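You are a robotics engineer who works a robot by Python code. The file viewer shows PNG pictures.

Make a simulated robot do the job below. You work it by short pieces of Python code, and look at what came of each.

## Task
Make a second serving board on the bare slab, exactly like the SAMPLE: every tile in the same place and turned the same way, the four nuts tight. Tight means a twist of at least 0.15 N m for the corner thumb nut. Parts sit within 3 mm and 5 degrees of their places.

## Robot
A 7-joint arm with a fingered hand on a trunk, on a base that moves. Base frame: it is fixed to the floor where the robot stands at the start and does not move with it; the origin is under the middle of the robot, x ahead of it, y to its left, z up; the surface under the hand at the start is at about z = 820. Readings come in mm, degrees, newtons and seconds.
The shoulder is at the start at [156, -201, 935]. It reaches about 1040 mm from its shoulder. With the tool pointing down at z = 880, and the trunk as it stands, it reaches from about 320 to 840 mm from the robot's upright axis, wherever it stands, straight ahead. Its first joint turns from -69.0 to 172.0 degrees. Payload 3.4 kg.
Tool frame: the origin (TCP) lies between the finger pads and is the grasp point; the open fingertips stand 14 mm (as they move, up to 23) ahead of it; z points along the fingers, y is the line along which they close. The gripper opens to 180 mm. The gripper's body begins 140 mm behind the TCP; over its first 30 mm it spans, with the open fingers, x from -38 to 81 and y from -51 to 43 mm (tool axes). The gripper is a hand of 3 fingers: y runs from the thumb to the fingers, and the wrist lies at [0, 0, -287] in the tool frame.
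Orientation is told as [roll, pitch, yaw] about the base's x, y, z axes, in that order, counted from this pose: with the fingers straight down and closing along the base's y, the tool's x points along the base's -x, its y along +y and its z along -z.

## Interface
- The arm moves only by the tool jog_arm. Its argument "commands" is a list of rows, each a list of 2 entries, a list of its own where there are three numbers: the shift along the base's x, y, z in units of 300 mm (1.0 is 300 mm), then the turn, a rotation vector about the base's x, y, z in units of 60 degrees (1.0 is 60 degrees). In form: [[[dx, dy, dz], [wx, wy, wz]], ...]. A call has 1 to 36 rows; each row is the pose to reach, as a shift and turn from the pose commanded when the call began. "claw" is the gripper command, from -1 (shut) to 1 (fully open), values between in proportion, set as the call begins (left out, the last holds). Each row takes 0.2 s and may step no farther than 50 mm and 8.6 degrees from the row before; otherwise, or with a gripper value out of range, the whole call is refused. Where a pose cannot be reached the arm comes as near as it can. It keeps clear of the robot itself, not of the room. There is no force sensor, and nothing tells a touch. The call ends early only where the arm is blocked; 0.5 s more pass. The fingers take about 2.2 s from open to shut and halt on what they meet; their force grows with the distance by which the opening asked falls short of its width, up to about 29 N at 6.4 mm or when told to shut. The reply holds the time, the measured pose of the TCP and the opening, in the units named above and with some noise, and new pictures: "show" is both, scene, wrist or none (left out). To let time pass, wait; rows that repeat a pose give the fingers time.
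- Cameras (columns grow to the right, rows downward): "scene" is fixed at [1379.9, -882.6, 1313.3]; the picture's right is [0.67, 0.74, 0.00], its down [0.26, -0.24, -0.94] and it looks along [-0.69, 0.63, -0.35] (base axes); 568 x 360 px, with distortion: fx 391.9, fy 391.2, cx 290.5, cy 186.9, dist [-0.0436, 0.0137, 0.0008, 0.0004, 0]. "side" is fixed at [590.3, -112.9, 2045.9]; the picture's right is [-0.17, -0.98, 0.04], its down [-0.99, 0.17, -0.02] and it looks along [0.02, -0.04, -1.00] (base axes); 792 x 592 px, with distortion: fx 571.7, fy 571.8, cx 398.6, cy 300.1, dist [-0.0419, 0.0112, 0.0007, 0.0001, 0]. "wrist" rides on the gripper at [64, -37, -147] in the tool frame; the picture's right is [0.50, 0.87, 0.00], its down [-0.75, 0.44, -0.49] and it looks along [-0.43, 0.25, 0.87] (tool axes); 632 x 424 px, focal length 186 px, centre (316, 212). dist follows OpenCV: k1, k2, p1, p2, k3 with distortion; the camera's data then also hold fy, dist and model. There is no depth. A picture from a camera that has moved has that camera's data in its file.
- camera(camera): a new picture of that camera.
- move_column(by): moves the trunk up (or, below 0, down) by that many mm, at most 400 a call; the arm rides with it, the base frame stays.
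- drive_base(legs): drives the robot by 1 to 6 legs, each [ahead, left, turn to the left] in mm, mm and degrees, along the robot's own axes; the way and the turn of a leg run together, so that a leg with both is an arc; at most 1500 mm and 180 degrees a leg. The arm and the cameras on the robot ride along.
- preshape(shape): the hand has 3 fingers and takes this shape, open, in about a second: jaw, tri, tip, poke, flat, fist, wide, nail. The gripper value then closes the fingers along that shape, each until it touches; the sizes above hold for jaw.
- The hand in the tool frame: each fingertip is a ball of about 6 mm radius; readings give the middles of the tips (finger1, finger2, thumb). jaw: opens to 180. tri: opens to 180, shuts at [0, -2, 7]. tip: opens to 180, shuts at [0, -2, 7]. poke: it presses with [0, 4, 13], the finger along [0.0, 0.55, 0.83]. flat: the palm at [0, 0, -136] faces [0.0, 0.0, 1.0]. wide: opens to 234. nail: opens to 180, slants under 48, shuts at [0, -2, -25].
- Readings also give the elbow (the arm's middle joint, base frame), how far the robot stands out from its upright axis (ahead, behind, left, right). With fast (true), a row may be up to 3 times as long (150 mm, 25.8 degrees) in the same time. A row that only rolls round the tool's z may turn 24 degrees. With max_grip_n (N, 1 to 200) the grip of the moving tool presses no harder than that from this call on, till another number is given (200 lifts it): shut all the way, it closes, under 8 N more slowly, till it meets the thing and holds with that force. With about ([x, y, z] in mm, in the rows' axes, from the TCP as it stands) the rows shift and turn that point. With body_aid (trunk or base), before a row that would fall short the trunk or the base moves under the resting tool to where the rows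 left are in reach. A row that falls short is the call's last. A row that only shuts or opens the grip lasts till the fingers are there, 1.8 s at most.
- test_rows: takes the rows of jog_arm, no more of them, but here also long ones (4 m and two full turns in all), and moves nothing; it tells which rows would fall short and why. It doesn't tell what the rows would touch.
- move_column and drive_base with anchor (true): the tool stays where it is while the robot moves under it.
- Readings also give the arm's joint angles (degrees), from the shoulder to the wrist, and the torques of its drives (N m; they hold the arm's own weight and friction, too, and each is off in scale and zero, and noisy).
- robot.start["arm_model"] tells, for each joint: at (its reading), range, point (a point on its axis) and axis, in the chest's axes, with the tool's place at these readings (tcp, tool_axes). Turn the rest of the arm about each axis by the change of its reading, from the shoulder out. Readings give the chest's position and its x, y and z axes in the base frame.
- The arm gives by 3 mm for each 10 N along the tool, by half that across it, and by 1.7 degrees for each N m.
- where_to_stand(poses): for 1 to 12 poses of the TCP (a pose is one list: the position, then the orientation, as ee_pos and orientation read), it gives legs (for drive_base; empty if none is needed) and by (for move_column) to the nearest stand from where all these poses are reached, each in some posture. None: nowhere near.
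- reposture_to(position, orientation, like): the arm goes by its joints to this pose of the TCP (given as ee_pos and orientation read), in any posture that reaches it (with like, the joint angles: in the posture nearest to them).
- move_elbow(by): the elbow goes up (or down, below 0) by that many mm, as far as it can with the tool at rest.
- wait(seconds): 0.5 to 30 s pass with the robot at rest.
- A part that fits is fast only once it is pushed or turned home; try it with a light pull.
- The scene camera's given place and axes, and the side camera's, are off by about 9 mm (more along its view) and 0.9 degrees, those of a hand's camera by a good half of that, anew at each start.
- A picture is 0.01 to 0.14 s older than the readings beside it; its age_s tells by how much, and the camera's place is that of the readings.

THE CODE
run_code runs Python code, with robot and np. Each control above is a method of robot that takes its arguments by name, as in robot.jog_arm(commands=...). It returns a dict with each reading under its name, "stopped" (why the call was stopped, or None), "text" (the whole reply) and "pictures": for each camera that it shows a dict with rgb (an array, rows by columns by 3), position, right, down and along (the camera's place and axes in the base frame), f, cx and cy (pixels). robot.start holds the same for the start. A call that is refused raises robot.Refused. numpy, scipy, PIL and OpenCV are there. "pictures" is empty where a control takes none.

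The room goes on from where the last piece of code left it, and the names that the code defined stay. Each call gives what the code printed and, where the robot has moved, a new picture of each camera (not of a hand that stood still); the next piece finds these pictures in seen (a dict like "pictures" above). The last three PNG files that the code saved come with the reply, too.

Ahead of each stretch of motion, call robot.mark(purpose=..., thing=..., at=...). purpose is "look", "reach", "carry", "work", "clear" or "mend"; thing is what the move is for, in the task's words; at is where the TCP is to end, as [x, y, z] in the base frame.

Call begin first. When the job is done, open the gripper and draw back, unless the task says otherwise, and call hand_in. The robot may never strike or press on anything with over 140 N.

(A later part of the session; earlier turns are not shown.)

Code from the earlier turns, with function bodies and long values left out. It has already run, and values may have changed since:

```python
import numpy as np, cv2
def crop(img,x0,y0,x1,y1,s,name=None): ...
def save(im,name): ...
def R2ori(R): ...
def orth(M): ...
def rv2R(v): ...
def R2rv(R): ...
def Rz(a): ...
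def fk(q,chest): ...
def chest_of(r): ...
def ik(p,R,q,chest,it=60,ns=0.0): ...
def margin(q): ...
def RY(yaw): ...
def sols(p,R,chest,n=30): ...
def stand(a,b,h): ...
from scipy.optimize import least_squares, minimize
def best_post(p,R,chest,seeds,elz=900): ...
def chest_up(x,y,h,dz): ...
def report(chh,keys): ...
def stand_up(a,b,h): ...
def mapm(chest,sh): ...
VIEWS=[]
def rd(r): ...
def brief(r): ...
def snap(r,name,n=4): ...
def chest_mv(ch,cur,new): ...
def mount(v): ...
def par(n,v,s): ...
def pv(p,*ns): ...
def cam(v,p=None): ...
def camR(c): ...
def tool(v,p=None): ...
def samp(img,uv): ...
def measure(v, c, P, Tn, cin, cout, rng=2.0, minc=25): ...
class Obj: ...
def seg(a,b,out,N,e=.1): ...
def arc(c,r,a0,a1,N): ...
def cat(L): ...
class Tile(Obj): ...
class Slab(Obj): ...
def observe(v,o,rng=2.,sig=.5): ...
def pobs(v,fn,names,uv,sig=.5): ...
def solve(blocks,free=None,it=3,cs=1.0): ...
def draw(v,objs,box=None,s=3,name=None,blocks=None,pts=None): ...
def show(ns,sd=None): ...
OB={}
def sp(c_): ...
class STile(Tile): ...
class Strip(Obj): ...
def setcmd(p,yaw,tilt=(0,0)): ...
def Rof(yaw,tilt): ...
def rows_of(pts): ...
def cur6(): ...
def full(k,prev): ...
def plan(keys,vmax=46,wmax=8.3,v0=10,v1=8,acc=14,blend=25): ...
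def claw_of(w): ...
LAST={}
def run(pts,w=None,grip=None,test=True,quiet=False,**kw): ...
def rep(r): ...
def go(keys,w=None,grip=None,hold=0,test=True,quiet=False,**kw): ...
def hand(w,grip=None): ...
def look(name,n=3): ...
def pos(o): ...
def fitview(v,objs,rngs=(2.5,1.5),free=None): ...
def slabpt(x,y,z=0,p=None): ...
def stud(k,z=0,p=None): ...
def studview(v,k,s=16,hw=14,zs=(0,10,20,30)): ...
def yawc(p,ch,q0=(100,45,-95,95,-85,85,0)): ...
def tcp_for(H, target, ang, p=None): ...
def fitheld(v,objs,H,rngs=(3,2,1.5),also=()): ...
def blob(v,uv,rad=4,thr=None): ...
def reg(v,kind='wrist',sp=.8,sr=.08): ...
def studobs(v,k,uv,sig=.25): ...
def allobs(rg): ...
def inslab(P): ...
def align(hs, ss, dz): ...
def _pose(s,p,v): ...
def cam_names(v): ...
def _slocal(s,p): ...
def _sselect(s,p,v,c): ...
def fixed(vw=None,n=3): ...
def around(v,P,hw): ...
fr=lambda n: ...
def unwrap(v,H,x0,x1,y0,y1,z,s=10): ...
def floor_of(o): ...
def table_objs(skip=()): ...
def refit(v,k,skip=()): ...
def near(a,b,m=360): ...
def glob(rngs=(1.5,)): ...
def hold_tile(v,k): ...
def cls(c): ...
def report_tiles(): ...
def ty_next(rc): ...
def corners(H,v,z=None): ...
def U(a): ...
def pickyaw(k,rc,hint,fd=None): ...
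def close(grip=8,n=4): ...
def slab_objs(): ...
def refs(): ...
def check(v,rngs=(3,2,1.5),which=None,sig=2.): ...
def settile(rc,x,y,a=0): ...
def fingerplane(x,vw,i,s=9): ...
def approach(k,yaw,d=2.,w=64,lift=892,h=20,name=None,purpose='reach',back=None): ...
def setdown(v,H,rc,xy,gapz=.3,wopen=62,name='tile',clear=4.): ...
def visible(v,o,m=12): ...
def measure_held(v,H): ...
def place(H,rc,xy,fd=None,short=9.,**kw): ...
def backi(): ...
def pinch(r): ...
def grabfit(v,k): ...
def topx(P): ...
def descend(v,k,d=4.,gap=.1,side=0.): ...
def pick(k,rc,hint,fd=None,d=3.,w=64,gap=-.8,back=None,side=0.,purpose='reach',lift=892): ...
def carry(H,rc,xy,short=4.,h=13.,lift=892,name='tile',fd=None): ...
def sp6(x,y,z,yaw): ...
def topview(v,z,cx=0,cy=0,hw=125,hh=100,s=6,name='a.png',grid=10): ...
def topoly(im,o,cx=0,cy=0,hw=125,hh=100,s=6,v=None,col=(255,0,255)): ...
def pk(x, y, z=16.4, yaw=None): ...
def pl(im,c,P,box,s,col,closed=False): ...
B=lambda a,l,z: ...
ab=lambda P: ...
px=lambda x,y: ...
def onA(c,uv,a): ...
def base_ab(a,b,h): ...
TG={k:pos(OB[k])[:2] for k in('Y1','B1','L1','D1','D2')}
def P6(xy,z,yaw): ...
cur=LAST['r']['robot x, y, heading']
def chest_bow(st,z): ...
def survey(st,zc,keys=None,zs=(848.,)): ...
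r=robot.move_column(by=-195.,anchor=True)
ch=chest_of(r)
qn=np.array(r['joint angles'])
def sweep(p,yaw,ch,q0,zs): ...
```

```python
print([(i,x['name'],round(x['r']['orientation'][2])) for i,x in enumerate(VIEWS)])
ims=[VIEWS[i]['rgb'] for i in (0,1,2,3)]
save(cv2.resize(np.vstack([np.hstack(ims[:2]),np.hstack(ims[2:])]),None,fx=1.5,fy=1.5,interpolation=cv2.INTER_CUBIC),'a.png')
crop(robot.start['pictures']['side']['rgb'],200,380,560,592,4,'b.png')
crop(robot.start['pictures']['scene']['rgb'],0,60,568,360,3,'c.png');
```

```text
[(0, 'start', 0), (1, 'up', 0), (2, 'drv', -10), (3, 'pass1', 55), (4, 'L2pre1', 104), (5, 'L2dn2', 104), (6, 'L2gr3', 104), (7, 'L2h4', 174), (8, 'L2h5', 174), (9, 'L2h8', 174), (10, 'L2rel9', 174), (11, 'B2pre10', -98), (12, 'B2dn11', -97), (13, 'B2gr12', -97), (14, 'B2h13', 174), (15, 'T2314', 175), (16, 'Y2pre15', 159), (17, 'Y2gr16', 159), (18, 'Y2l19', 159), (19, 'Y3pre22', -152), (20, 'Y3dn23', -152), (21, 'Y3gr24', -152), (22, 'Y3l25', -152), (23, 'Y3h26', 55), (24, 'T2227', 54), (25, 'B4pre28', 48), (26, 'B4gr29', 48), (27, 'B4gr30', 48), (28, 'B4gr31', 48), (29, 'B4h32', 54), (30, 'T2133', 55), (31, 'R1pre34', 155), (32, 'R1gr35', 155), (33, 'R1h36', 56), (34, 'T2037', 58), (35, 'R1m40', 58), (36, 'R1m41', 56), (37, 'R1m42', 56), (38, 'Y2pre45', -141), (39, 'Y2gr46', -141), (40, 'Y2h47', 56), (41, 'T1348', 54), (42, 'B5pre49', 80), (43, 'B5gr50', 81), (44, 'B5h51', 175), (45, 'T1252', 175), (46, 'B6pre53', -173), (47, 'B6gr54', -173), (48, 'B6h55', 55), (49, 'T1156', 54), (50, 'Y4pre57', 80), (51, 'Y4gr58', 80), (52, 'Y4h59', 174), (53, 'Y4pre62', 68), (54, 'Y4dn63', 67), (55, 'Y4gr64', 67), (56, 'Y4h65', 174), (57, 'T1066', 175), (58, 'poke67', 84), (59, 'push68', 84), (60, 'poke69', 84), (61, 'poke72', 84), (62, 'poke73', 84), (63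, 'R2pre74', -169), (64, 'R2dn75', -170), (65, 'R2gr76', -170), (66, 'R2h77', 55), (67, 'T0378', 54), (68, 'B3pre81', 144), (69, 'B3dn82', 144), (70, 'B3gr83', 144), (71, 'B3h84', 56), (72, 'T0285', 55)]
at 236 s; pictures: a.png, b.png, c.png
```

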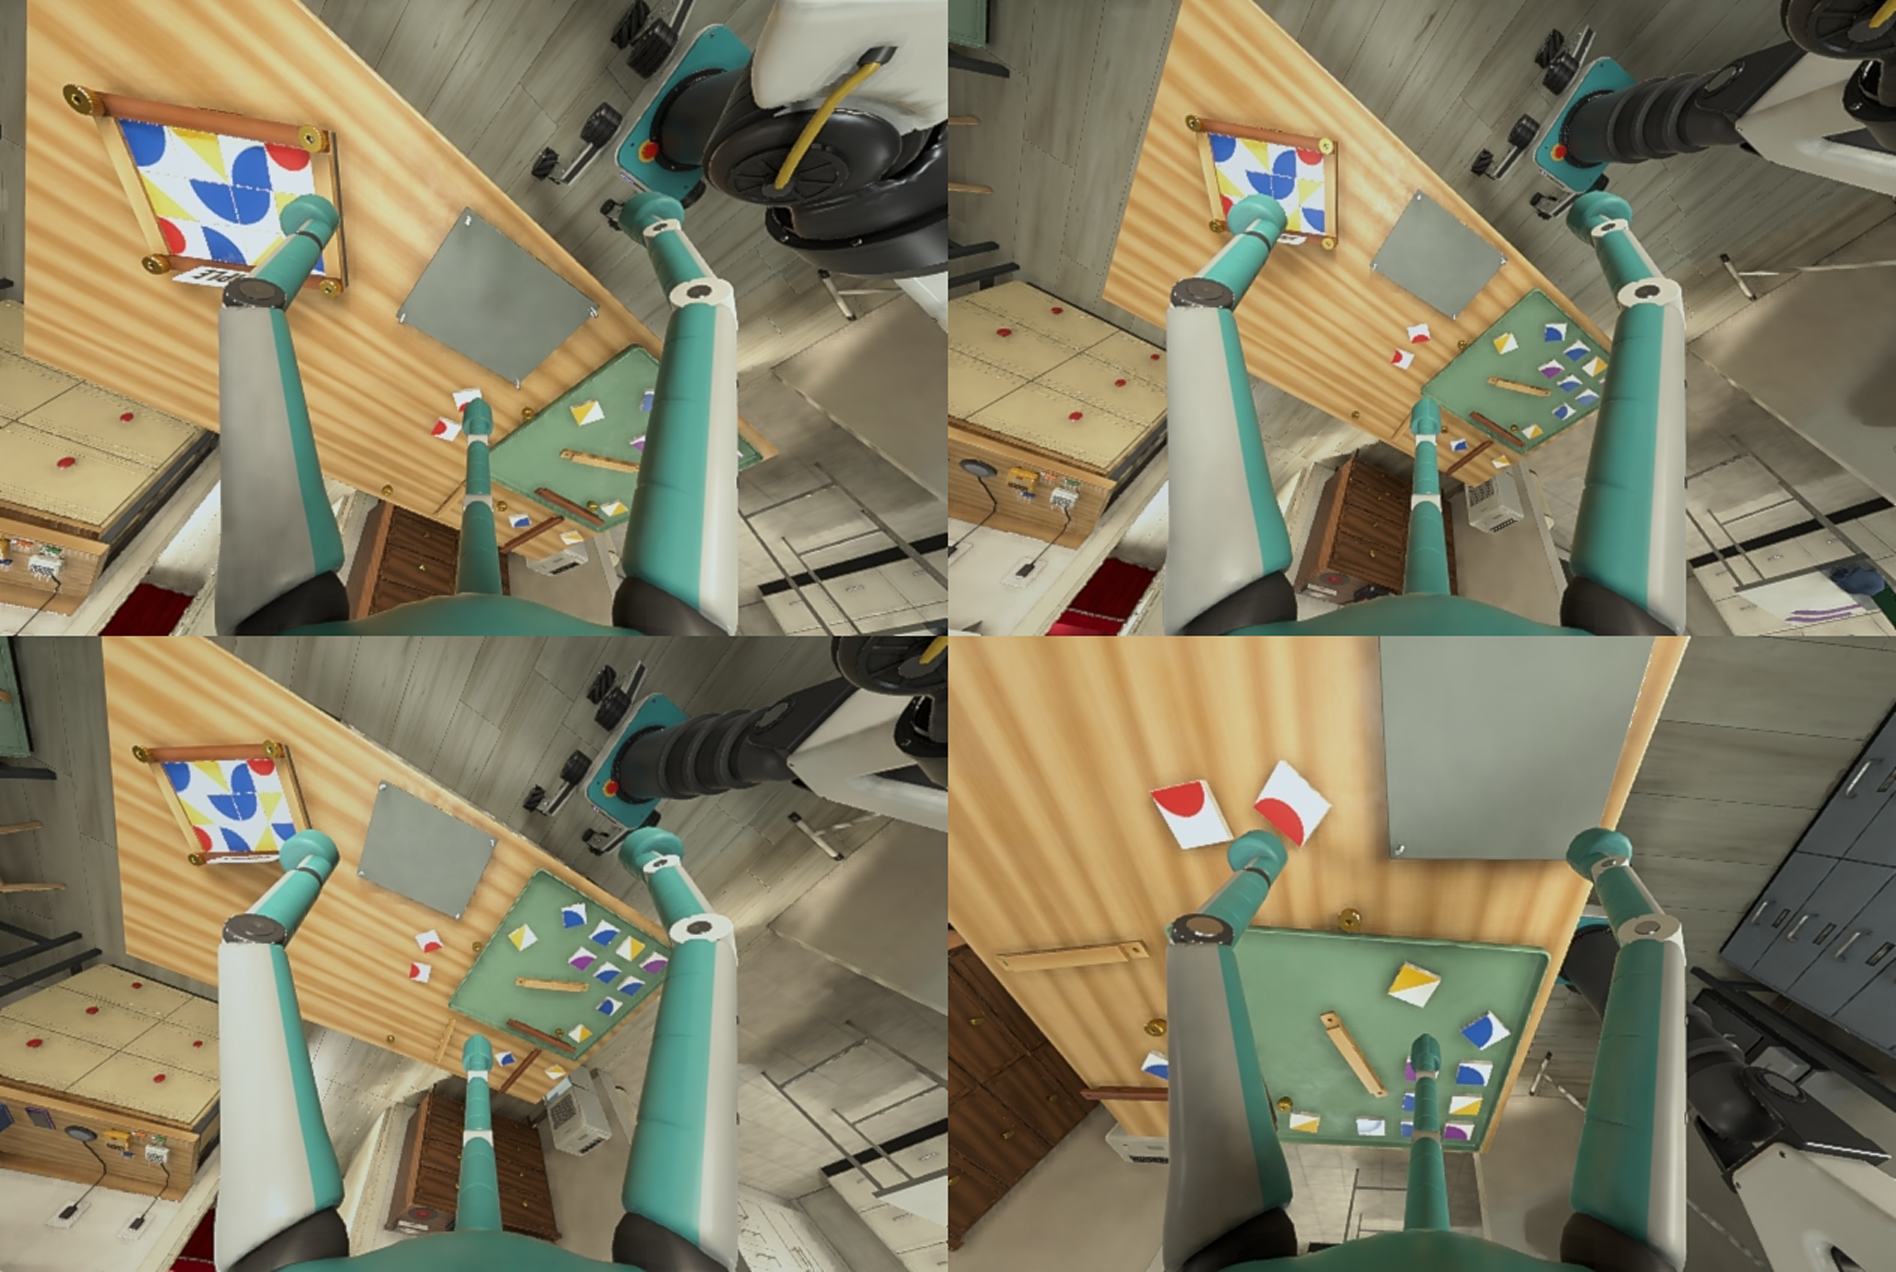

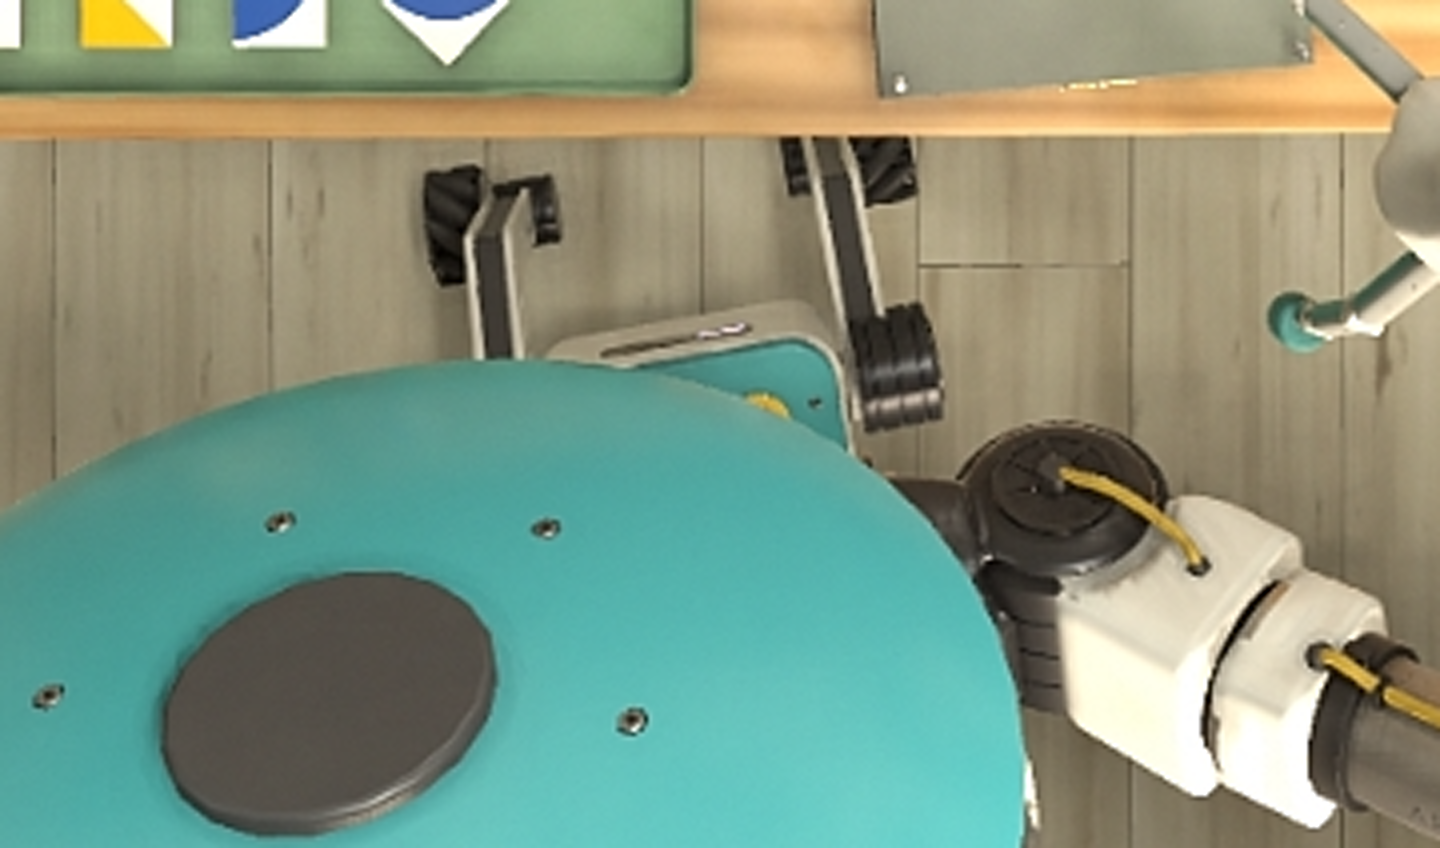

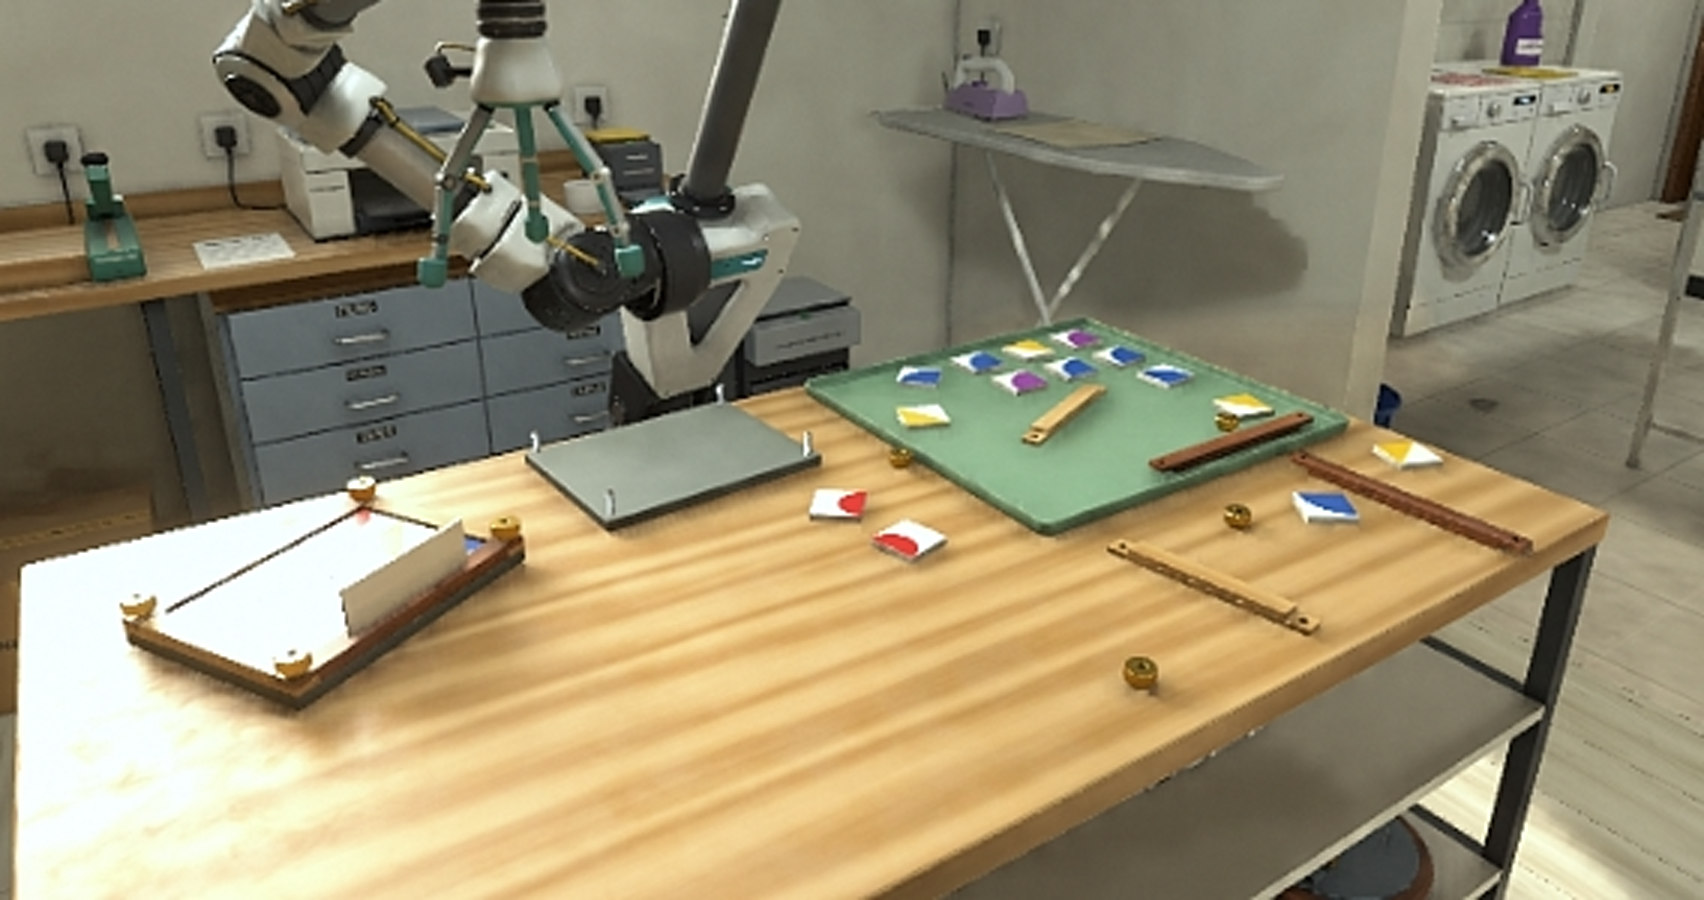

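```python
def scara(p,yaw,ch,sgn=1,dze=0):
    sh=fk(qn,ch)[2][1]; best=None
    for q2 in(30,70,110):
        def f(x):
            tp,tR,pts,_=fk(x,ch); return np.r_[(p-tp),300*R2rv(RY(yaw)@tR.T)[:2],(x[0]-95)*.3,x[6]*.1]
        s=least_squares(f,[95,q2,90*sgn,70,90*sgn,90,0],max_nfev=80)
        if best is None or s.cost<best.cost: best=s
    q=best.x; tp,tR,pts,_=fk(q,ch); return q,np.linalg.norm(tp-p),R2ori(tR)[2],pts[3]
for a,b,th in[(-232,190,90),(-250,170,90),(-250,190,80)]:
    st=base_ab(a,b,-9.85+th); ch=chest_bow(st,1162); print(np.round(st),'shoulder',ab(fk(qn,ch)[2][1]).round(0))
    for k in TG:
        q,e,yc,el=scara(np.array([*TG[k],848.]),0,ch)
        print('  %4s'%k,np.round(q).astype(int),'e %.1f'%e,'m %d'%margin(q)[:6].min(),'yc %d'%yc,'elbow',ab(el).round(0),round(el[2]))
```

```text
[186. 160.  80.] shoulder [-31. 238.]
    Y1 [ 95  27  94 100  91  87   0] e 0.0 m 28 yc 43 elbow [172. 566.] 1155
    B1 [ 95  43  94 102  91  87   0] e 0.0 m 28 yc 24 elbow [257. 495.] 1157
    L1 [95 68 95 88 90 86  0] e 0.0 m 28 yc 13 elbow [338. 350.] 1158
    D1 [95 42 94 92 90 87  0] e 0.0 m 28 yc 36 elbow [249. 503.] 1156
    D2 [ 95  25  95 129  93  87   0] e 0.0 m 14 yc 15 elbow [160. 573.] 1155
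    n4 [ 95  69  96 142  94  87   0] e 0.0 m 2 yc -40 elbow [340. 343.] 1158
    n3 [ 95  17  95 135  94  87   0] e 0.0 m 8 yc 17 elbow [113. 596.] 1154
    n2 [ 95  50  94 107  91  87   0] e 0.0 m 28 yc 12 elbow [285. 460.] 1157
    n1 [95 98 97 46 85 86  0] e 0.0 m 29 yc 26 elbow [345. 150.] 1159
   t01 [ 95  97  95 124  92  86   0] e 0.0 m 19 yc -51 elbow [346. 157.] 1161
   t00 [ 95  91  95 133  93  86   0] e 0.0 m 11 yc -53 elbow [353. 199.] 1160
    pL [ 95 100  96 146  95  86   0] e 0.0 m -1 yc -75 elbow [343. 140.] 1160
    Ll [ 95  93  96 143  94  86   0] e 0.0 m 0 yc -66 elbow [351. 182.] 1160
    Df [ 95 115  95 127  92  86   0] e 0.0 m 17 yc -72 elbow [303.  44.] 1162
    Dr [ 95  99  95 119  92  86   0] e 0.0 m 24 yc -48 elbow [343. 143.] 1161
    FL [  95 -134   84  255   89   85    0] e 0.0 m -111 yc 49 elbow [-329.   -7.] 1165
    FR [ 95 126  95 105  91  86   0] e 0.0 m 20 yc -61 elbow [259. -17.] 1162
    RL [  95 -163   84  263   90   85    0] e 0.0 m -139 yc 69 elbow [-175. -120.] 1167
    RR [ 95 114  95  97  90  86   0] e 0.0 m 29 yc -41 elbow [307.  52.] 1162
   pF0 [  95 -137   84  261   90   85    0] e 0.0 m -116 yc 46 elbow [-317.  -21.] 1166
[165. 144.  80.] shoulder [-49. 218.]
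    Y1 [95 28 94 94 91 87  0] e 0.0 m 28 yc 47 elbow [163. 541.] 1156
    B1 [95 44 94 97 91 87  0] e 0.0 m 28 yc 29 elbow [240. 473.] 1157
    L1 [95 68 95 85 90 86  0] e 0.0 m 28 yc 17 elbow [319. 333.] 1158
    D1 [95 43 94 86 90 87  0] e 0.0 m 28 yc 40 elbow [237. 477.] 1157
    D2 [ 95  24  95 125  93  87   0] e 0.0 m 18 yc 20 elbow [140. 554.] 1155
    n4 [ 95  65  96 141  94  87   0] e 0.0 m 2 yc -36 elbow [314. 349.] 1157
    n3 [ 95  17  95 131  93  87   0] e 0.0 m 12 yc 21 elbow [ 94. 576.] 1154
    n2 [ 95  49  94 104  91  87   0] e 0.0 m 28 yc 16 elbow [265. 443.] 1157
    n1 [ 95 100  98  39  84  86   0] e 0.0 m 29 yc 31 elbow [325. 122.] 1159
   t01 [ 95  93  95 126  92  86   0] e 0.0 m 17 yc -49 elbow [333. 163.] 1160
   t00 [  95 -164   84  267   90   85    0] e 0.0 m -140 yc 67 elbow [-188. -142.] 1167
    pL [ 95  95  97 148  95  87   0] e 0.0 m -4 yc -72 elbow [332. 153.] 1159
    Ll [ 95  89  96 145  94  87   0] e 0.0 m 0 yc -63 elbow [336. 194.] 1159
    Df [ 95 111  95 130  93  86   0] e 0.0 m 13 yc -71 elbow [298.  49.] 1161
    Dr [ 95  96  95 121  92  86   0] e 0.0 m 23 yc -46 elbow [331. 148.] 1160
    FL [  95 -137   84  252   89   85    0] e 0.0 m -113 yc 55 elbow [-336.  -40.] 1166
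    FR [ 95 122  95 109  91  86   0] e 0.0 m 24 yc -61 elbow [258. -16.] 1162
    RL [ 95  80  96 138  94  87   0] e 0.0 m 5 yc -48 elbow [336. 250.] 1159
    RR [ 95 110  95 100  90  86   0] e 0.0 m 29 yc -40 elbow [301.  54.] 1162
   pF0 [ 95 104  96 143  94  86   0] e 0.0 m 1 yc -76 elbow [317.  95.] 1160
[168. 164.  70.] shoulder [-44. 202.]
    Y1 [95 17 94 94 91 87  0] e 0.0 m 28 yc 48 elbow [160. 530.] 1155
    B1 [95 32 94 98 91 87  0] e 0.0 m 28 yc 30 elbow [236. 468.] 1156
    L1 [95 55 94 87 90 86  0] e 0.0 m 28 yc 17 elbow [319. 333.] 1157
    D1 [95 31 94 87 90 87  0] e 0.0 m 28 yc 42 elbow [234. 470.] 1156
    D2 [ 95  12  94 126  93  87   0] e 0.0 m 18 yc 21 elbow [132. 546.] 1154
    n4 [ 95  53  96 144  94  87   0] e 0.0 m 0 yc -36 elbow [313. 350.] 1156
    n3 [ 95   5  95 131  93  87   0] e 0.0 m 12 yc 24 elbow [ 85. 566.] 1154
    n2 [ 95  37  94 105  91  87   0] e 0.0 m 28 yc 17 elbow [261. 439.] 1156
    n1 [95 84 97 48 86 86  0] e 0.0 m 29 yc 28 elbow [337. 140.] 1159
   t01 [ 95  81  95 129  93  86   0] e 0.0 m 14 yc -50 elbow [340. 160.] 1159
   t00 [ 95  75  96 137  94  87   0] e 0.0 m 7 yc -51 elbow [342. 204.] 1158
    pL [ 95  84  97 151  95  87   0] e 0.0 m -6 yc -74 elbow [338. 146.] 1158
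    Ll [ 95  77  97 148  95  87   0] e 0.0 m -3 yc -64 elbow [342. 189.] 1158
    Df [  95 -151   84  267   90   85    0] e 0.0 m -128 yc 43 elbow [-309.  -78.] 1167
    Dr [ 95  84  95 124  92  86   0] e 0.0 m 19 yc -47 elbow [338. 145.] 1159
    FL [ 95  90  97 151  96  87   0] e 0.0 m -7 yc -81 elbow [330. 106.] 1159
    FR [ 95 111  95 112  91  86   0] e 0.0 m 29 yc -63 elbow [269. -25.] 1162
    RL [ 95  68  96 141  94  87   0] e 0.0 m 3 yc -49 elbow [340. 248.] 1158
    RR [ 95  98  95 104  91  86   0] e 0.0 m 29 yc -41 elbow [312.  51.] 1161
   pF0 [ 95  93  96 145  95  86   0] e 0.0 m -1 yc -78 elbow [324.  86.] 1159
at 236 s; pictures: none, as the robot has not moved
```

```python
c=pos(OB['Y1']); robot.mark(purpose='mend',thing='stand for the far parts',at=[float(c[0]),float(c[1]),930.])
r=robot.move_column(by=168.); print(r['text']); LAST['r']=r
assert r['ee_pos'][2]>950 and not r['stopped']
cur=r['robot x, y, heading']; st=base_ab(-350,282,0); d=Rz(cur[2]).T@[st[0]-cur[0],st[1]-cur[1],0]; print(d)
r=robot.drive_base(legs=[[float(d[0]),float(d[1]),0.],[0.,0.,float(80.15-cur[2])]]); print(r['text']); LAST['r']=r
print(ab(r['robot x, y, heading'][:2]))
```

```text
t: 242.3
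ee_pos: [651.4, -125.4, 1071.6]
orientation: [0.0, -0.1, 55.8]
width: 62.5
shape: jaw
fingertips: [[33.6, 18.2, 6.8], [-31.8, 18.9, 7.2], [-0.3, -36.4, 6.9]]
joint angles: [112.5, 68.1, -80.7, 78.9, -88.8, 115.2, 36.0]
joint torques: [23.69, -3.64, 7.99, 1.42, 0.67, 0.17, -0.25]
elbow: [328.1, -163.4, 1211.4]
trunk travel left (down, up): [-268.0, 274.0]
robot x, y, heading: [208.2, 411.8, -9.7]
stands out: [605.0, 284.0, 265.0, 622.0]
chest position: [242.3, 399.6, 1160.2]
chest axes: [[0.9797, -0.1682, -0.1089], [0.1699, 0.9854, 0.006], [0.1063, -0.0244, 0.994]]
[ -97.1185132  -159.16697359    0.        ]
t: 247.5
ee_pos: [624.9, 714.0, 1073.3]
orientation: [-0.1, 0.0, 145.8]
width: 62.5
shape: jaw
fingertips: [[33.6, 18.2, 6.8], [-31.8, 18.9, 7.2], [-0.3, -36.4, 6.9]]
joint angles: [112.7, 68.2, -80.6, 79.0, -88.9, 115.3, 36.0]
joint torques: [21.86, -3.74, 7.76, 1.46, 0.65, 0.0, -0.24]
elbow: [663.1, 391.9, 1211.1]
trunk travel left (down, up): [-266.0, 277.0]
robot x, y, heading: [89.5, 265.8, 80.3]
stands out: [605.0, 290.0, 262.0, 621.0]
chest position: [99.4, 305.6, 1159.1]
chest axes: [[0.1665, 0.98, -0.1091], [-0.9858, 0.1681, 0.0054], [0.0236, 0.1067, 0.994]]
[-345.2943  277.1175]
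at 248 s; pictures: scene, wrist, side
```

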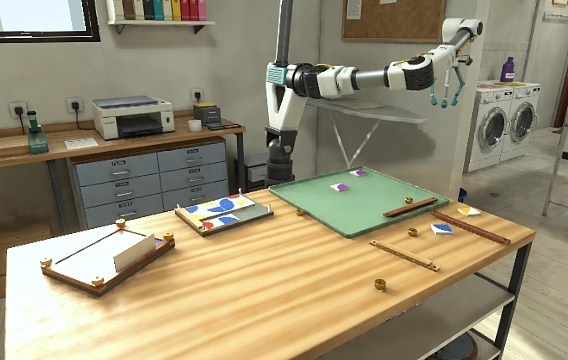

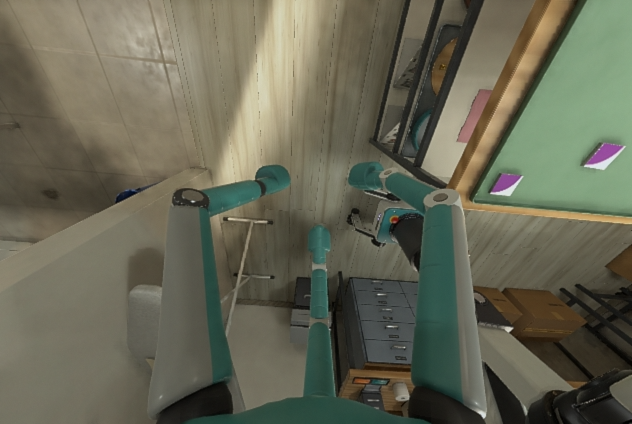

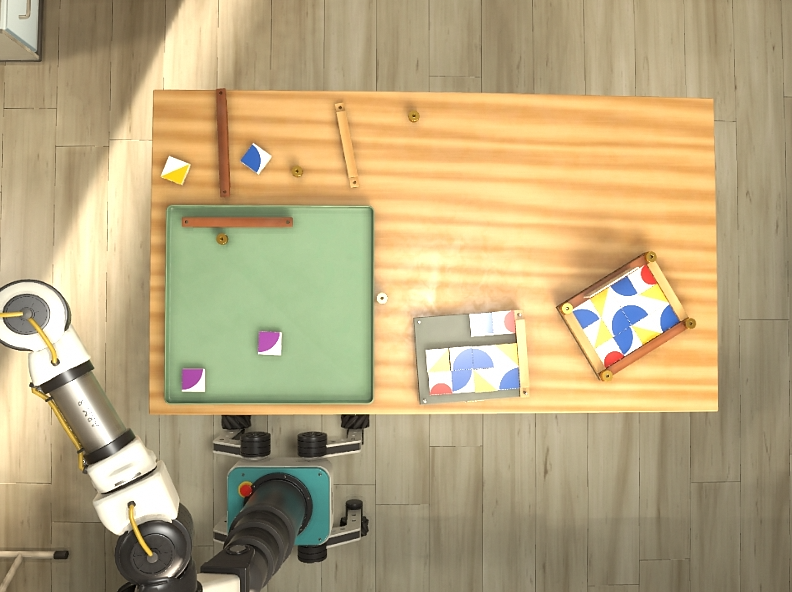

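```python
r=robot.drive_base(legs=[[6.,-96.,0.]]); print(r['text']); LAST['r']=r
cur=r['robot x, y, heading']; print(ab(cur[:2])); ch=chest_of(r); qn=np.array(r['joint angles']); print('shoulder',ab(fk(qn,ch)[2][1]))
for k in TG:
    q,e,yc,el=scara(np.array([*TG[k],848.]),0,ch)
    print('  %4s'%k,np.round(q).astype(int),'e %.1f'%e,'m %d'%margin(q)[:6].min(),'yc %d'%yc,'elbow',ab(el).round(0),round(el[2]))
FD=330.; print(pickyaw('Y1',(0,1),89))
```

```text
t: 249.3
ee_pos: [722.3, 702.0, 1072.7]
orientation: [-0.1, -0.2, 145.7]
width: 62.5
shape: jaw
fingertips: [[33.6, 18.2, 6.8], [-31.8, 18.9, 7.2], [-0.3, -36.4, 6.9]]
joint angles: [112.6, 68.2, -80.6, 78.9, -88.8, 115.2, 36.0]
joint torques: [22.69, -5.82, 7.87, 1.63, 0.75, 0.1, -0.13]
elbow: [760.3, 383.8, 1211.8]
trunk travel left (down, up): [-266.0, 277.0]
robot x, y, heading: [183.9, 260.2, 80.4]
stands out: [605.0, 291.0, 260.0, 623.0]
chest position: [196.5, 293.8, 1158.5]
chest axes: [[0.1668, 0.98, -0.1087], [-0.9857, 0.1685, 0.0065], [0.0247, 0.1061, 0.9941]]
[-251.3527  287.7439]
shoulder [-48.59479684 339.28768847]
    Y1 [ 95  36  93 102  91  88   0] e 0.0 m 27 yc 31 elbow [205. 631.] 1149
    B1 [95 56 93 96 91 88  0] e 0.0 m 27 yc 17 elbow [288. 528.] 1150
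    L1 [95 84 94 72 89 87  0] e 0.0 m 27 yc 14 elbow [337. 349.] 1153
    D1 [95 53 93 89 91 88  0] e 0.0 m 27 yc 28 elbow [277. 547.] 1150
    D2 [ 95  39  94 126  92  88   0] e 0.0 m 17 yc 4 elbow [220. 616.] 1148
    n4 [ 95  85  94 126  92  87   0] e 0.0 m 17 yc -40 elbow [337. 344.] 1153
    n3 [ 95  32  94 134  93  88   0] e 0.0 m 10 yc 4 elbow [184. 647.] 1148
    n2 [95 64 93 99 91 88  0] e 0.0 m 27 yc 7 elbow [311. 479.] 1151
    n1 [ 98 117  91  20  89  84  18] e 23.9 m 18 yc 15 elbow [280. 138.] 1146
   t01 [ 95 110  94 104  91  87   0] e 0.0 m 28 yc -44 elbow [301. 176.] 1156
   t00 [ 95 104  94 114  91  87   0] e 0.0 m 28 yc -47 elbow [317. 216.] 1155
    pL [  95 -147   85  273   91   85    0] e 0.0 m -129 yc 44 elbow [-284.   33.] 1165
    Ll [ 95 105  95 125  92  87   0] e 0.0 m 19 yc -59 elbow [315. 210.] 1155
    Df [ 95 125  94 106  90  86   0] e 0.0 m 21 yc -60 elbow [248.  92.] 1157
    Dr [ 95 113  94  98  90  87   0] e 0.0 m 28 yc -40 elbow [293. 160.] 1156
    FL [ 95 114  95 128  92  87   0] e 0.0 m 16 yc -71 elbow [290. 155.] 1156
    FR [ 95 139  95  78  88  86   0] e 0.0 m 7 yc -47 elbow [179.  28.] 1158
    RL [ 95  98  94 119  92  87   0] e 0.0 m 24 yc -47 elbow [328. 253.] 1154
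    RR [ 95 130  95  68  88  86   0] e 0.0 m 16 yc -28 elbow [224.  66.] 1157
   pF0 [  95 -146   85  280   92   85    0] e 0.0 m -135 yc 36 elbow [-291.   39.] 1165
88.94780234659822
at 249 s; pictures: scene, wrist, side
```

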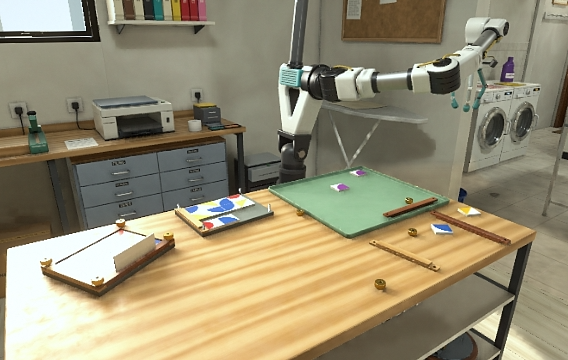

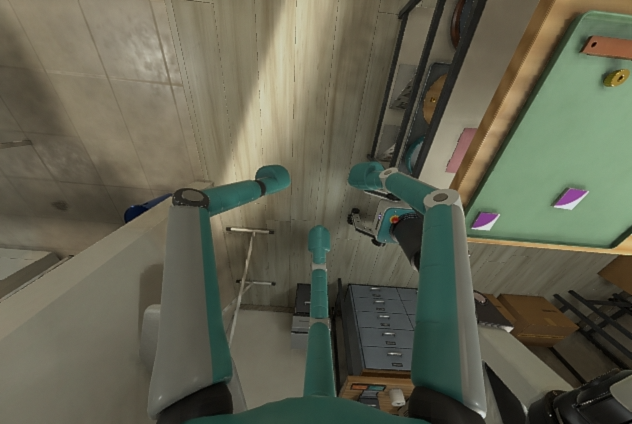

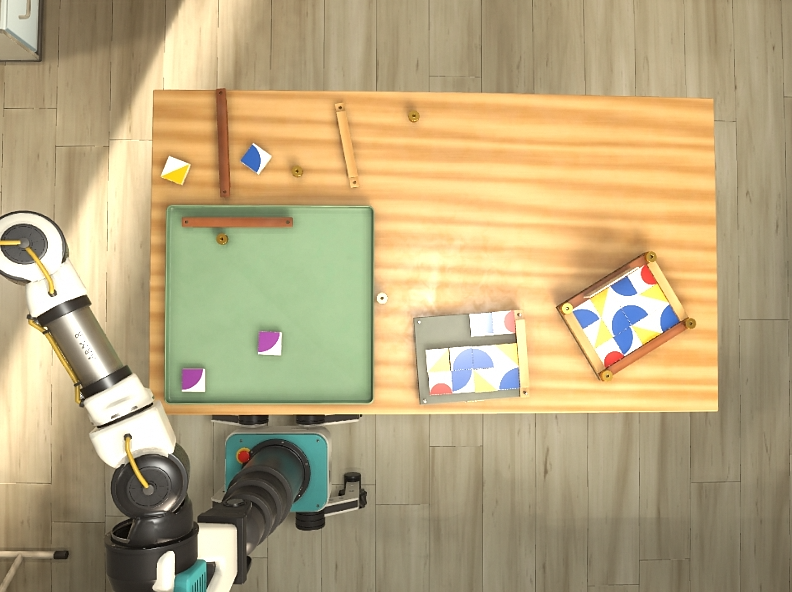

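```python
c=pos(OB['Y1']); yaw=pickyaw('Y1',(0,1),89); tgt=np.r_[(c-U(yaw+FD)*3)[:2],935.]
q,e,yc,el=scara(tgt,0,ch); q[6]=yc-yaw; print(q.round(0),R2ori(fk(q,ch)[1]).round(1))
QT=q.copy(); p0=np.array(r['ee_pos'])
for t in np.linspace(0,1,9):
    tp,tR,pts,_=fk(qn+(QT-qn)*t,ch); u=(tgt-p0)/np.linalg.norm(tgt-p0); d=tp-p0
    print('%.2f'%t,ab(tp).round(0),round(tp[2]),'dev %d'%np.linalg.norm(d-u*(d@u)),'elbow z %d'%pts[3][2],'tool z',tR[:,2].round(2))
```

```text
[ 95.  37.  80. 102.  89. 101. -58.] [-0.   0.  88.9]
0.00 [200. 812.] 1076 dev 5 elbow z 1209 tool z [ 0.    0.01 -1.  ]
0.12 [ 55. 784.] 1223 dev 185 elbow z 1218 tool z [-0.4   0.22 -0.89]
0.25 [-19. 665.] 1367 dev 385 elbow z 1222 tool z [-0.73  0.18 -0.65]
0.38 [  1. 494.] 1455 dev 538 elbow z 1223 tool z [-0.89 -0.07 -0.45]
0.50 [104. 334.] 1456 dev 590 elbow z 1218 tool z [-0.84 -0.39 -0.39]
0.62 [249. 239.] 1370 dev 526 elbow z 1209 tool z [-0.62 -0.61 -0.5 ]
0.75 [386. 233.] 1227 dev 373 elbow z 1195 tool z [-0.35 -0.6  -0.72]
0.88 [478. 308.] 1070 dev 180 elbow z 1176 tool z [-0.14 -0.37 -0.92]
1.00 [513. 428.] 935 dev 0 elbow z 1155 tool z [ 0. -0. -1.]
at 249 s; pictures: none, as the robot has not moved
```

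```python
robot.mark(purpose='reach',thing='yellow tile',at=[float(c[0]),float(c[1]),834.])
try:
    r=robot.reposture_to(position=[float(x) for x in tgt],orientation=[0.,0.,float(yaw)],like=[float(x) for x in QT]); print(r['text']); LAST['r']=r
except robot.Refused as e: print('refused',e)
```

```text
refused it found no way there; nothing moved
at 249 s; pictures: scene, wrist, side
```

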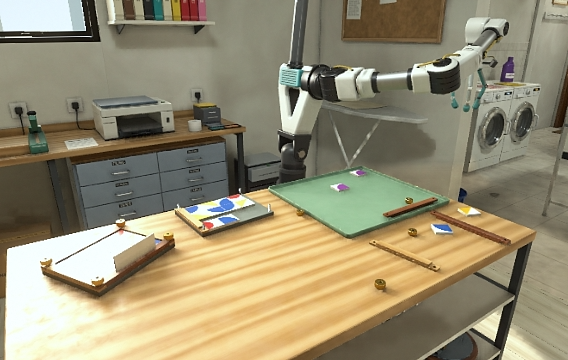

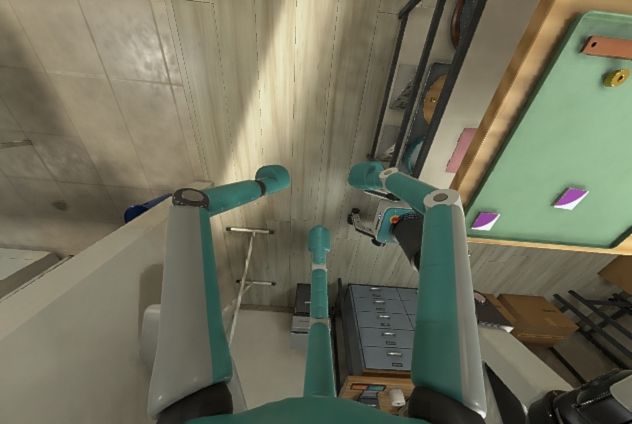

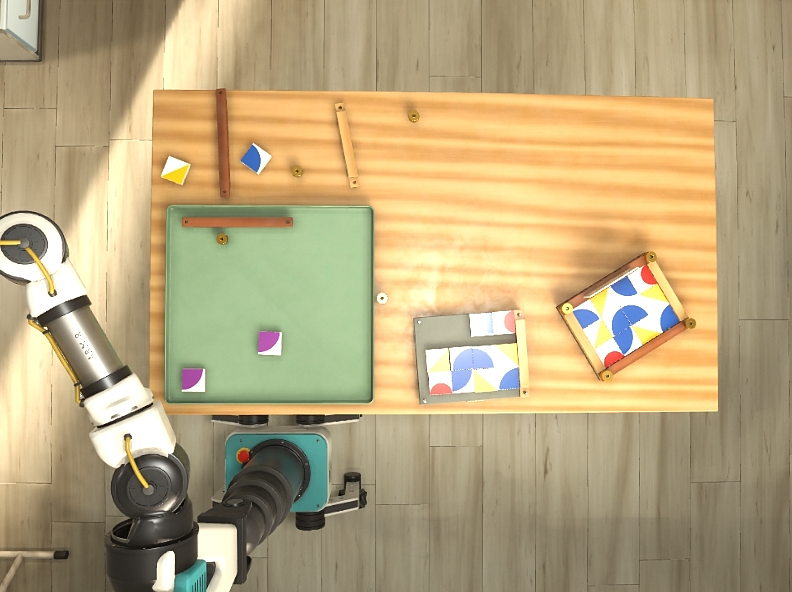

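```python
def segstat(qa,qb,n=9):
    P=[];E=[];W=[]
    for t in np.linspace(0,1,n):
        tp,tR,pts,_=fk(qa+(qb-qa)*t,ch); P.append(tp);E.append(pts[3]);W.append(pts[5])
    P=np.array(P); u=P[-1]-P[0]; L=np.linalg.norm(u); u/=L; d=P-P[0]; s=np.clip(d@u,0,L)
    dev=np.linalg.norm(d-s[:,None]*u,axis=1).max(); sink=min(P[0,2],P[-1,2])-P[:,2].min()
    ln=np.linalg.norm(np.diff(P,axis=0),axis=1).sum()
    return dev,sink,ln,min(np.array(E)[:,2].min(),np.array(W)[:,2].min()),P
def flipped(tgt,yaw):
    def f(x):
        tp,tR,pts,_=fk(x,ch); return np.r_[(tgt-tp),300*R2rv(RY(yaw)@tR.T),(x[0]-95)*.3]
    best=None
    for q7 in(-120,0,120):
        s=least_squares(f,[95,45,90,85,-90,-95,q7]); 
        if abs(s.x[6])<172 and (best is None or s.cost<best.cost): best=s
    return best.x
QF=flipped(tgt,yaw); print('flipped',QF.round(0))
rs=np.random.RandomState(0); RES={}
for nm,qe in(('plain',QT),('flip',QF)):
    def cost(x):
        qm=np.r_[x,(qn[6]+qe[6])/2]; a=segstat(qn,qm); b=segstat(qm,qe)
        pen=sum(max(0,s[0]-165)*10+max(0,s[1]-30)*10+max(0,1000-s[3])*10+max(0,930-s[4][:,2].min())*10 for s in(a,b))
        pen+=np.clip(8-margin(qm),0,None).sum()*50
        return a[2]+b[2]+3*(abs(qm-qn).sum()+abs(qe-qm).sum())/2+pen
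    best=None
    for k in range(3):
        x0=((qn+qe)/2)[:6]+rs.randn(6)*15*(k>0)
        s=minimize(cost,x0,method='Powell',options={'maxfev':900,'xtol':.5,'ftol':1e-3})
        if best is None or s.fun<best.fun: best=s
    qm=np.r_[best.x,(qn[6]+qe[6])/2]; RES[nm]=qm; tp,tR,pts,_=fk(qm,ch)
    print(nm,round(best.fun),qm.round(0),ab(tp).round(0),round(tp[2]),tR[:,2].round(2),np.round(segstat(qn,qm)[:4]),np.round(segstat(qm,qe)[:4]))
```

```text
flipped [  95.   39.   79.   79.  -87. -101.  144.]
plain 2613 [ 90.  16.  18. 136. -55. 107. -11.] [-175.  458.] 1289 [-0.91  0.23 -0.34] [ 174.    0.  697. 1150.] [ 165.    0.  865. 1150.]
flip 3271 [ 82. 112. -21.  14. -36.  68.  90.] [759. 334.] 1467 [0.59 0.7  0.39] [ 165.    0.  921. 1176.] [ 165.    0. 1035. 1156.]
at 249 s; pictures: none, as the robot has not moved
```

```python
def neckd(P):
    d=P-ch[0]; z=ch[1][:,2]; s=d@z; return np.linalg.norm(d-s[:,None]*z,axis=1).min()
qe=QT
def cost(x):
    qm=np.r_[x,(qn[6]+qe[6])/2]; a=segstat(qn,qm); b=segstat(qm,qe)
    pen=sum(max(0,s[0]-170)*10+max(0,s[1]-30)*10+max(0,1000-s[3])*10+max(0,930-s[4][:,2].min())*10+max(0,330-neckd(s[4]))*10 for s in(a,b))
    pen+=np.clip(8-margin(qm),0,None).sum()*50
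    return a[2]+b[2]+3*(abs(qm-qn).sum()+abs(qe-qm).sum())/2+pen
outs=[]
for k in range(6):
    x0=((qn+qe)/2)[:6]+rs.randn(6)*20*(k>0)
    s=minimize(cost,x0,method='Nelder-Mead',options={'maxfev':700,'initial_simplex':np.vstack([x0,x0+20*np.eye(6)])})
    qm=np.r_[s.x,(qn[6]+qe[6])/2]; tp,tR,pts,_=fk(qm,ch); outs.append((s.fun,qm))
    print(round(s.fun),qm.round(0),ab(tp).round(0),round(tp[2]),tR[:,2].round(2),np.round(segstat(qn,qm)[:4]),np.round(segstat(qm,qe)[:4]),round(min(neckd(segstat(qn,qm)[4]),neckd(segstat(qm,qe)[4]))))
```

```text
2870 [ 95.  71.   2.  88.  -1. 107. -11.] [117. 328.] 1465 [-0.96 -0.13 -0.25] [ 174.    0.  748. 1185.] [ 216.    0.  842. 1156.] 330
2858 [ 95.  76.   3.  90.   4. 107. -11.] [117. 284.] 1454 [-0.95 -0.12 -0.29] [ 174.    0.  773. 1186.] [ 211.    0.  835. 1156.] 330
2530 [ 68.  -1.  26.  85. -49. 107. -11.] [-62. 694.] 1373 [-0.82 -0.4   0.4 ] [ 170.    0.  678. 1000.] [ 170.    0.  879. 1000.] 365
2689 [113. 112. -45.  98.  70. 107. -11.] [279. 110.] 1518 [-0.72 -0.66  0.19] [ 170.    0.  928. 1141.] [ 170.    0.  853. 1141.] 380
2874 [ 94.  37.  15.  79. -27. 107. -11.] [ 95. 492.] 1500 [-0.96 -0.28  0.01] [ 212.    0.  739. 1175.] [ 181.    0.  827. 1156.] 330
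2708 [113. 104. -41.  89.  60. 107. -11.] [281. 141.] 1520 [-0.78 -0.61  0.13] [ 177.    0.  913. 1157.] [ 170.    0.  834. 1156.] 387
at 249 s; pictures: none, as the robot has not moved
```

```python
qm=min(outs,key=lambda o:o[0])[1]; tp,tR,pts,_=fk(qm,ch)
r=robot.reposture_to(position=[float(x) for x in tp],orientation=[float(x) for x in R2ori(tR)],like=[float(x) for x in qm]); print(r['text']); LAST['r']=r
assert not r['stopped']
r=robot.reposture_to(position=[float(x) for x in tgt],orientation=[0.,0.,float(yaw)],like=[float(x) for x in QT]); print(r['text']); LAST['r']=r
setcmd(tgt,yaw)
```

```text
Traceback (most recent call last):
  File "code108", line 2, in <module>
    r=robot.reposture_to(position=[float(x) for x in tp],orientation=[float(x) for x in R2ori(tR)],like=[float(x) for x in qm]); print(r['text']); LAST['r']=r
Refused: it found no way there; nothing moved
at 249 s; pictures: scene, wrist, side
```

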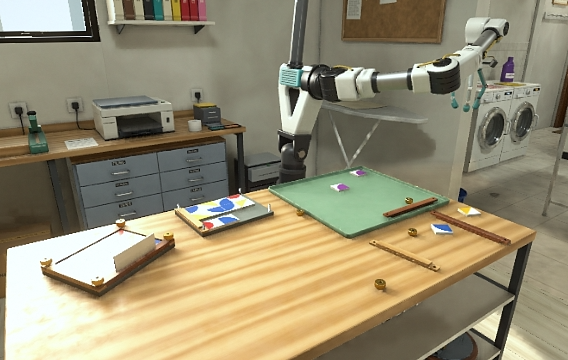

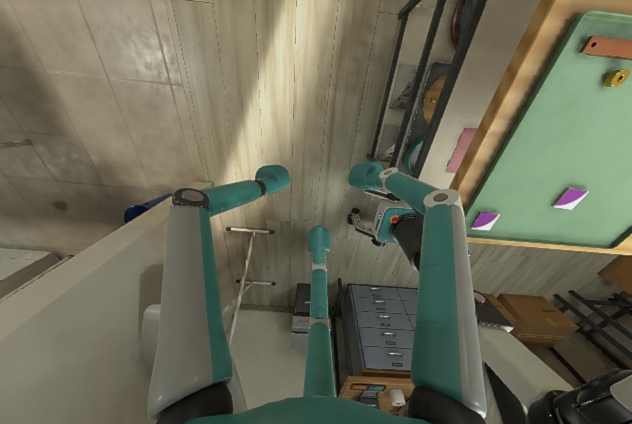

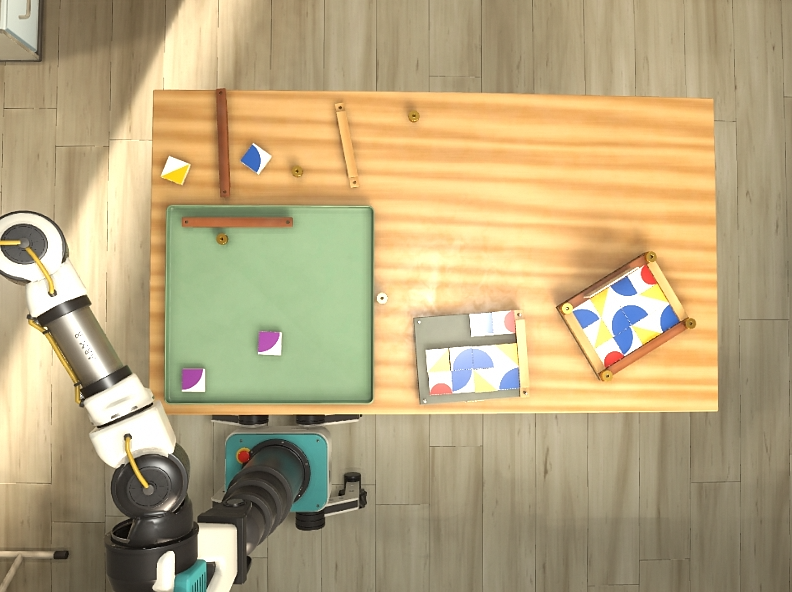

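```python
def repost(q):
    tp,tR,pts,_=fk(q,chest_of(LAST['r']))
    try: r=robot.reposture_to(position=[float(x) for x in tp],orientation=[float(x) for x in R2ori(tR)],like=[float(x) for x in q])
    except robot.Refused as e: print('refused',q.round(0),e); return None
    LAST['r']=r; print('asked',q.round(0),'got',r['joint angles'],'t',r['t'],'tcp',ab(r['ee_pos']).round(0),r['ee_pos'][2],r['stopped']); return r
qm=np.array([85,35,5,85,-20,102,-11.])
W=[qn+(qm-qn)*.7, qm+(QT-qm)*.3, QT]
prev=qn
for w in W:
    s=segstat(prev,w); print(w.round(0),ab(s[4][-1]).round(0),round(s[4][-1,2]),np.round(s[:4]),round(neckd(s[4]))); prev=w
```

```text
[ 93.  45. -21.  83. -41. 106.   3.] [-77. 661.] 1406 [  98.    0.  511. 1172.] 351
[ 88.  36.  27.  90.  13. 102. -25.] [258. 346.] 1391 [  90.    0.  505. 1141.] 302
[ 95.  37.  80. 102.  89. 101. -58.] [513. 428.] 935 [  97.    0.  576. 1141.] 501
at 249 s; pictures: none, as the robot has not moved
```

```python
for w in W[:2]:
    r=repost(w)
    if r is None or r['stopped']: break
else:
    r=robot.reposture_to(position=[float(x) for x in tgt],orientation=[0.,0.,float(yaw)],like=[float(x) for x in QT]); print(r['text']); LAST['r']=r
    setcmd(tgt,yaw)
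```

```text
asked [ 93.  45. -21.  83. -41. 106.   3.] got [9.0, 135.8, 2.1, 96.2, 23.1, 95.3, -64.7] t 254.6 tcp [-77. 661.] 1405.3 None
refused [ 88.  36.  27.  90.  13. 102. -25.] it found no way there; nothing moved
at 255 s; pictures: scene, wrist, side
```

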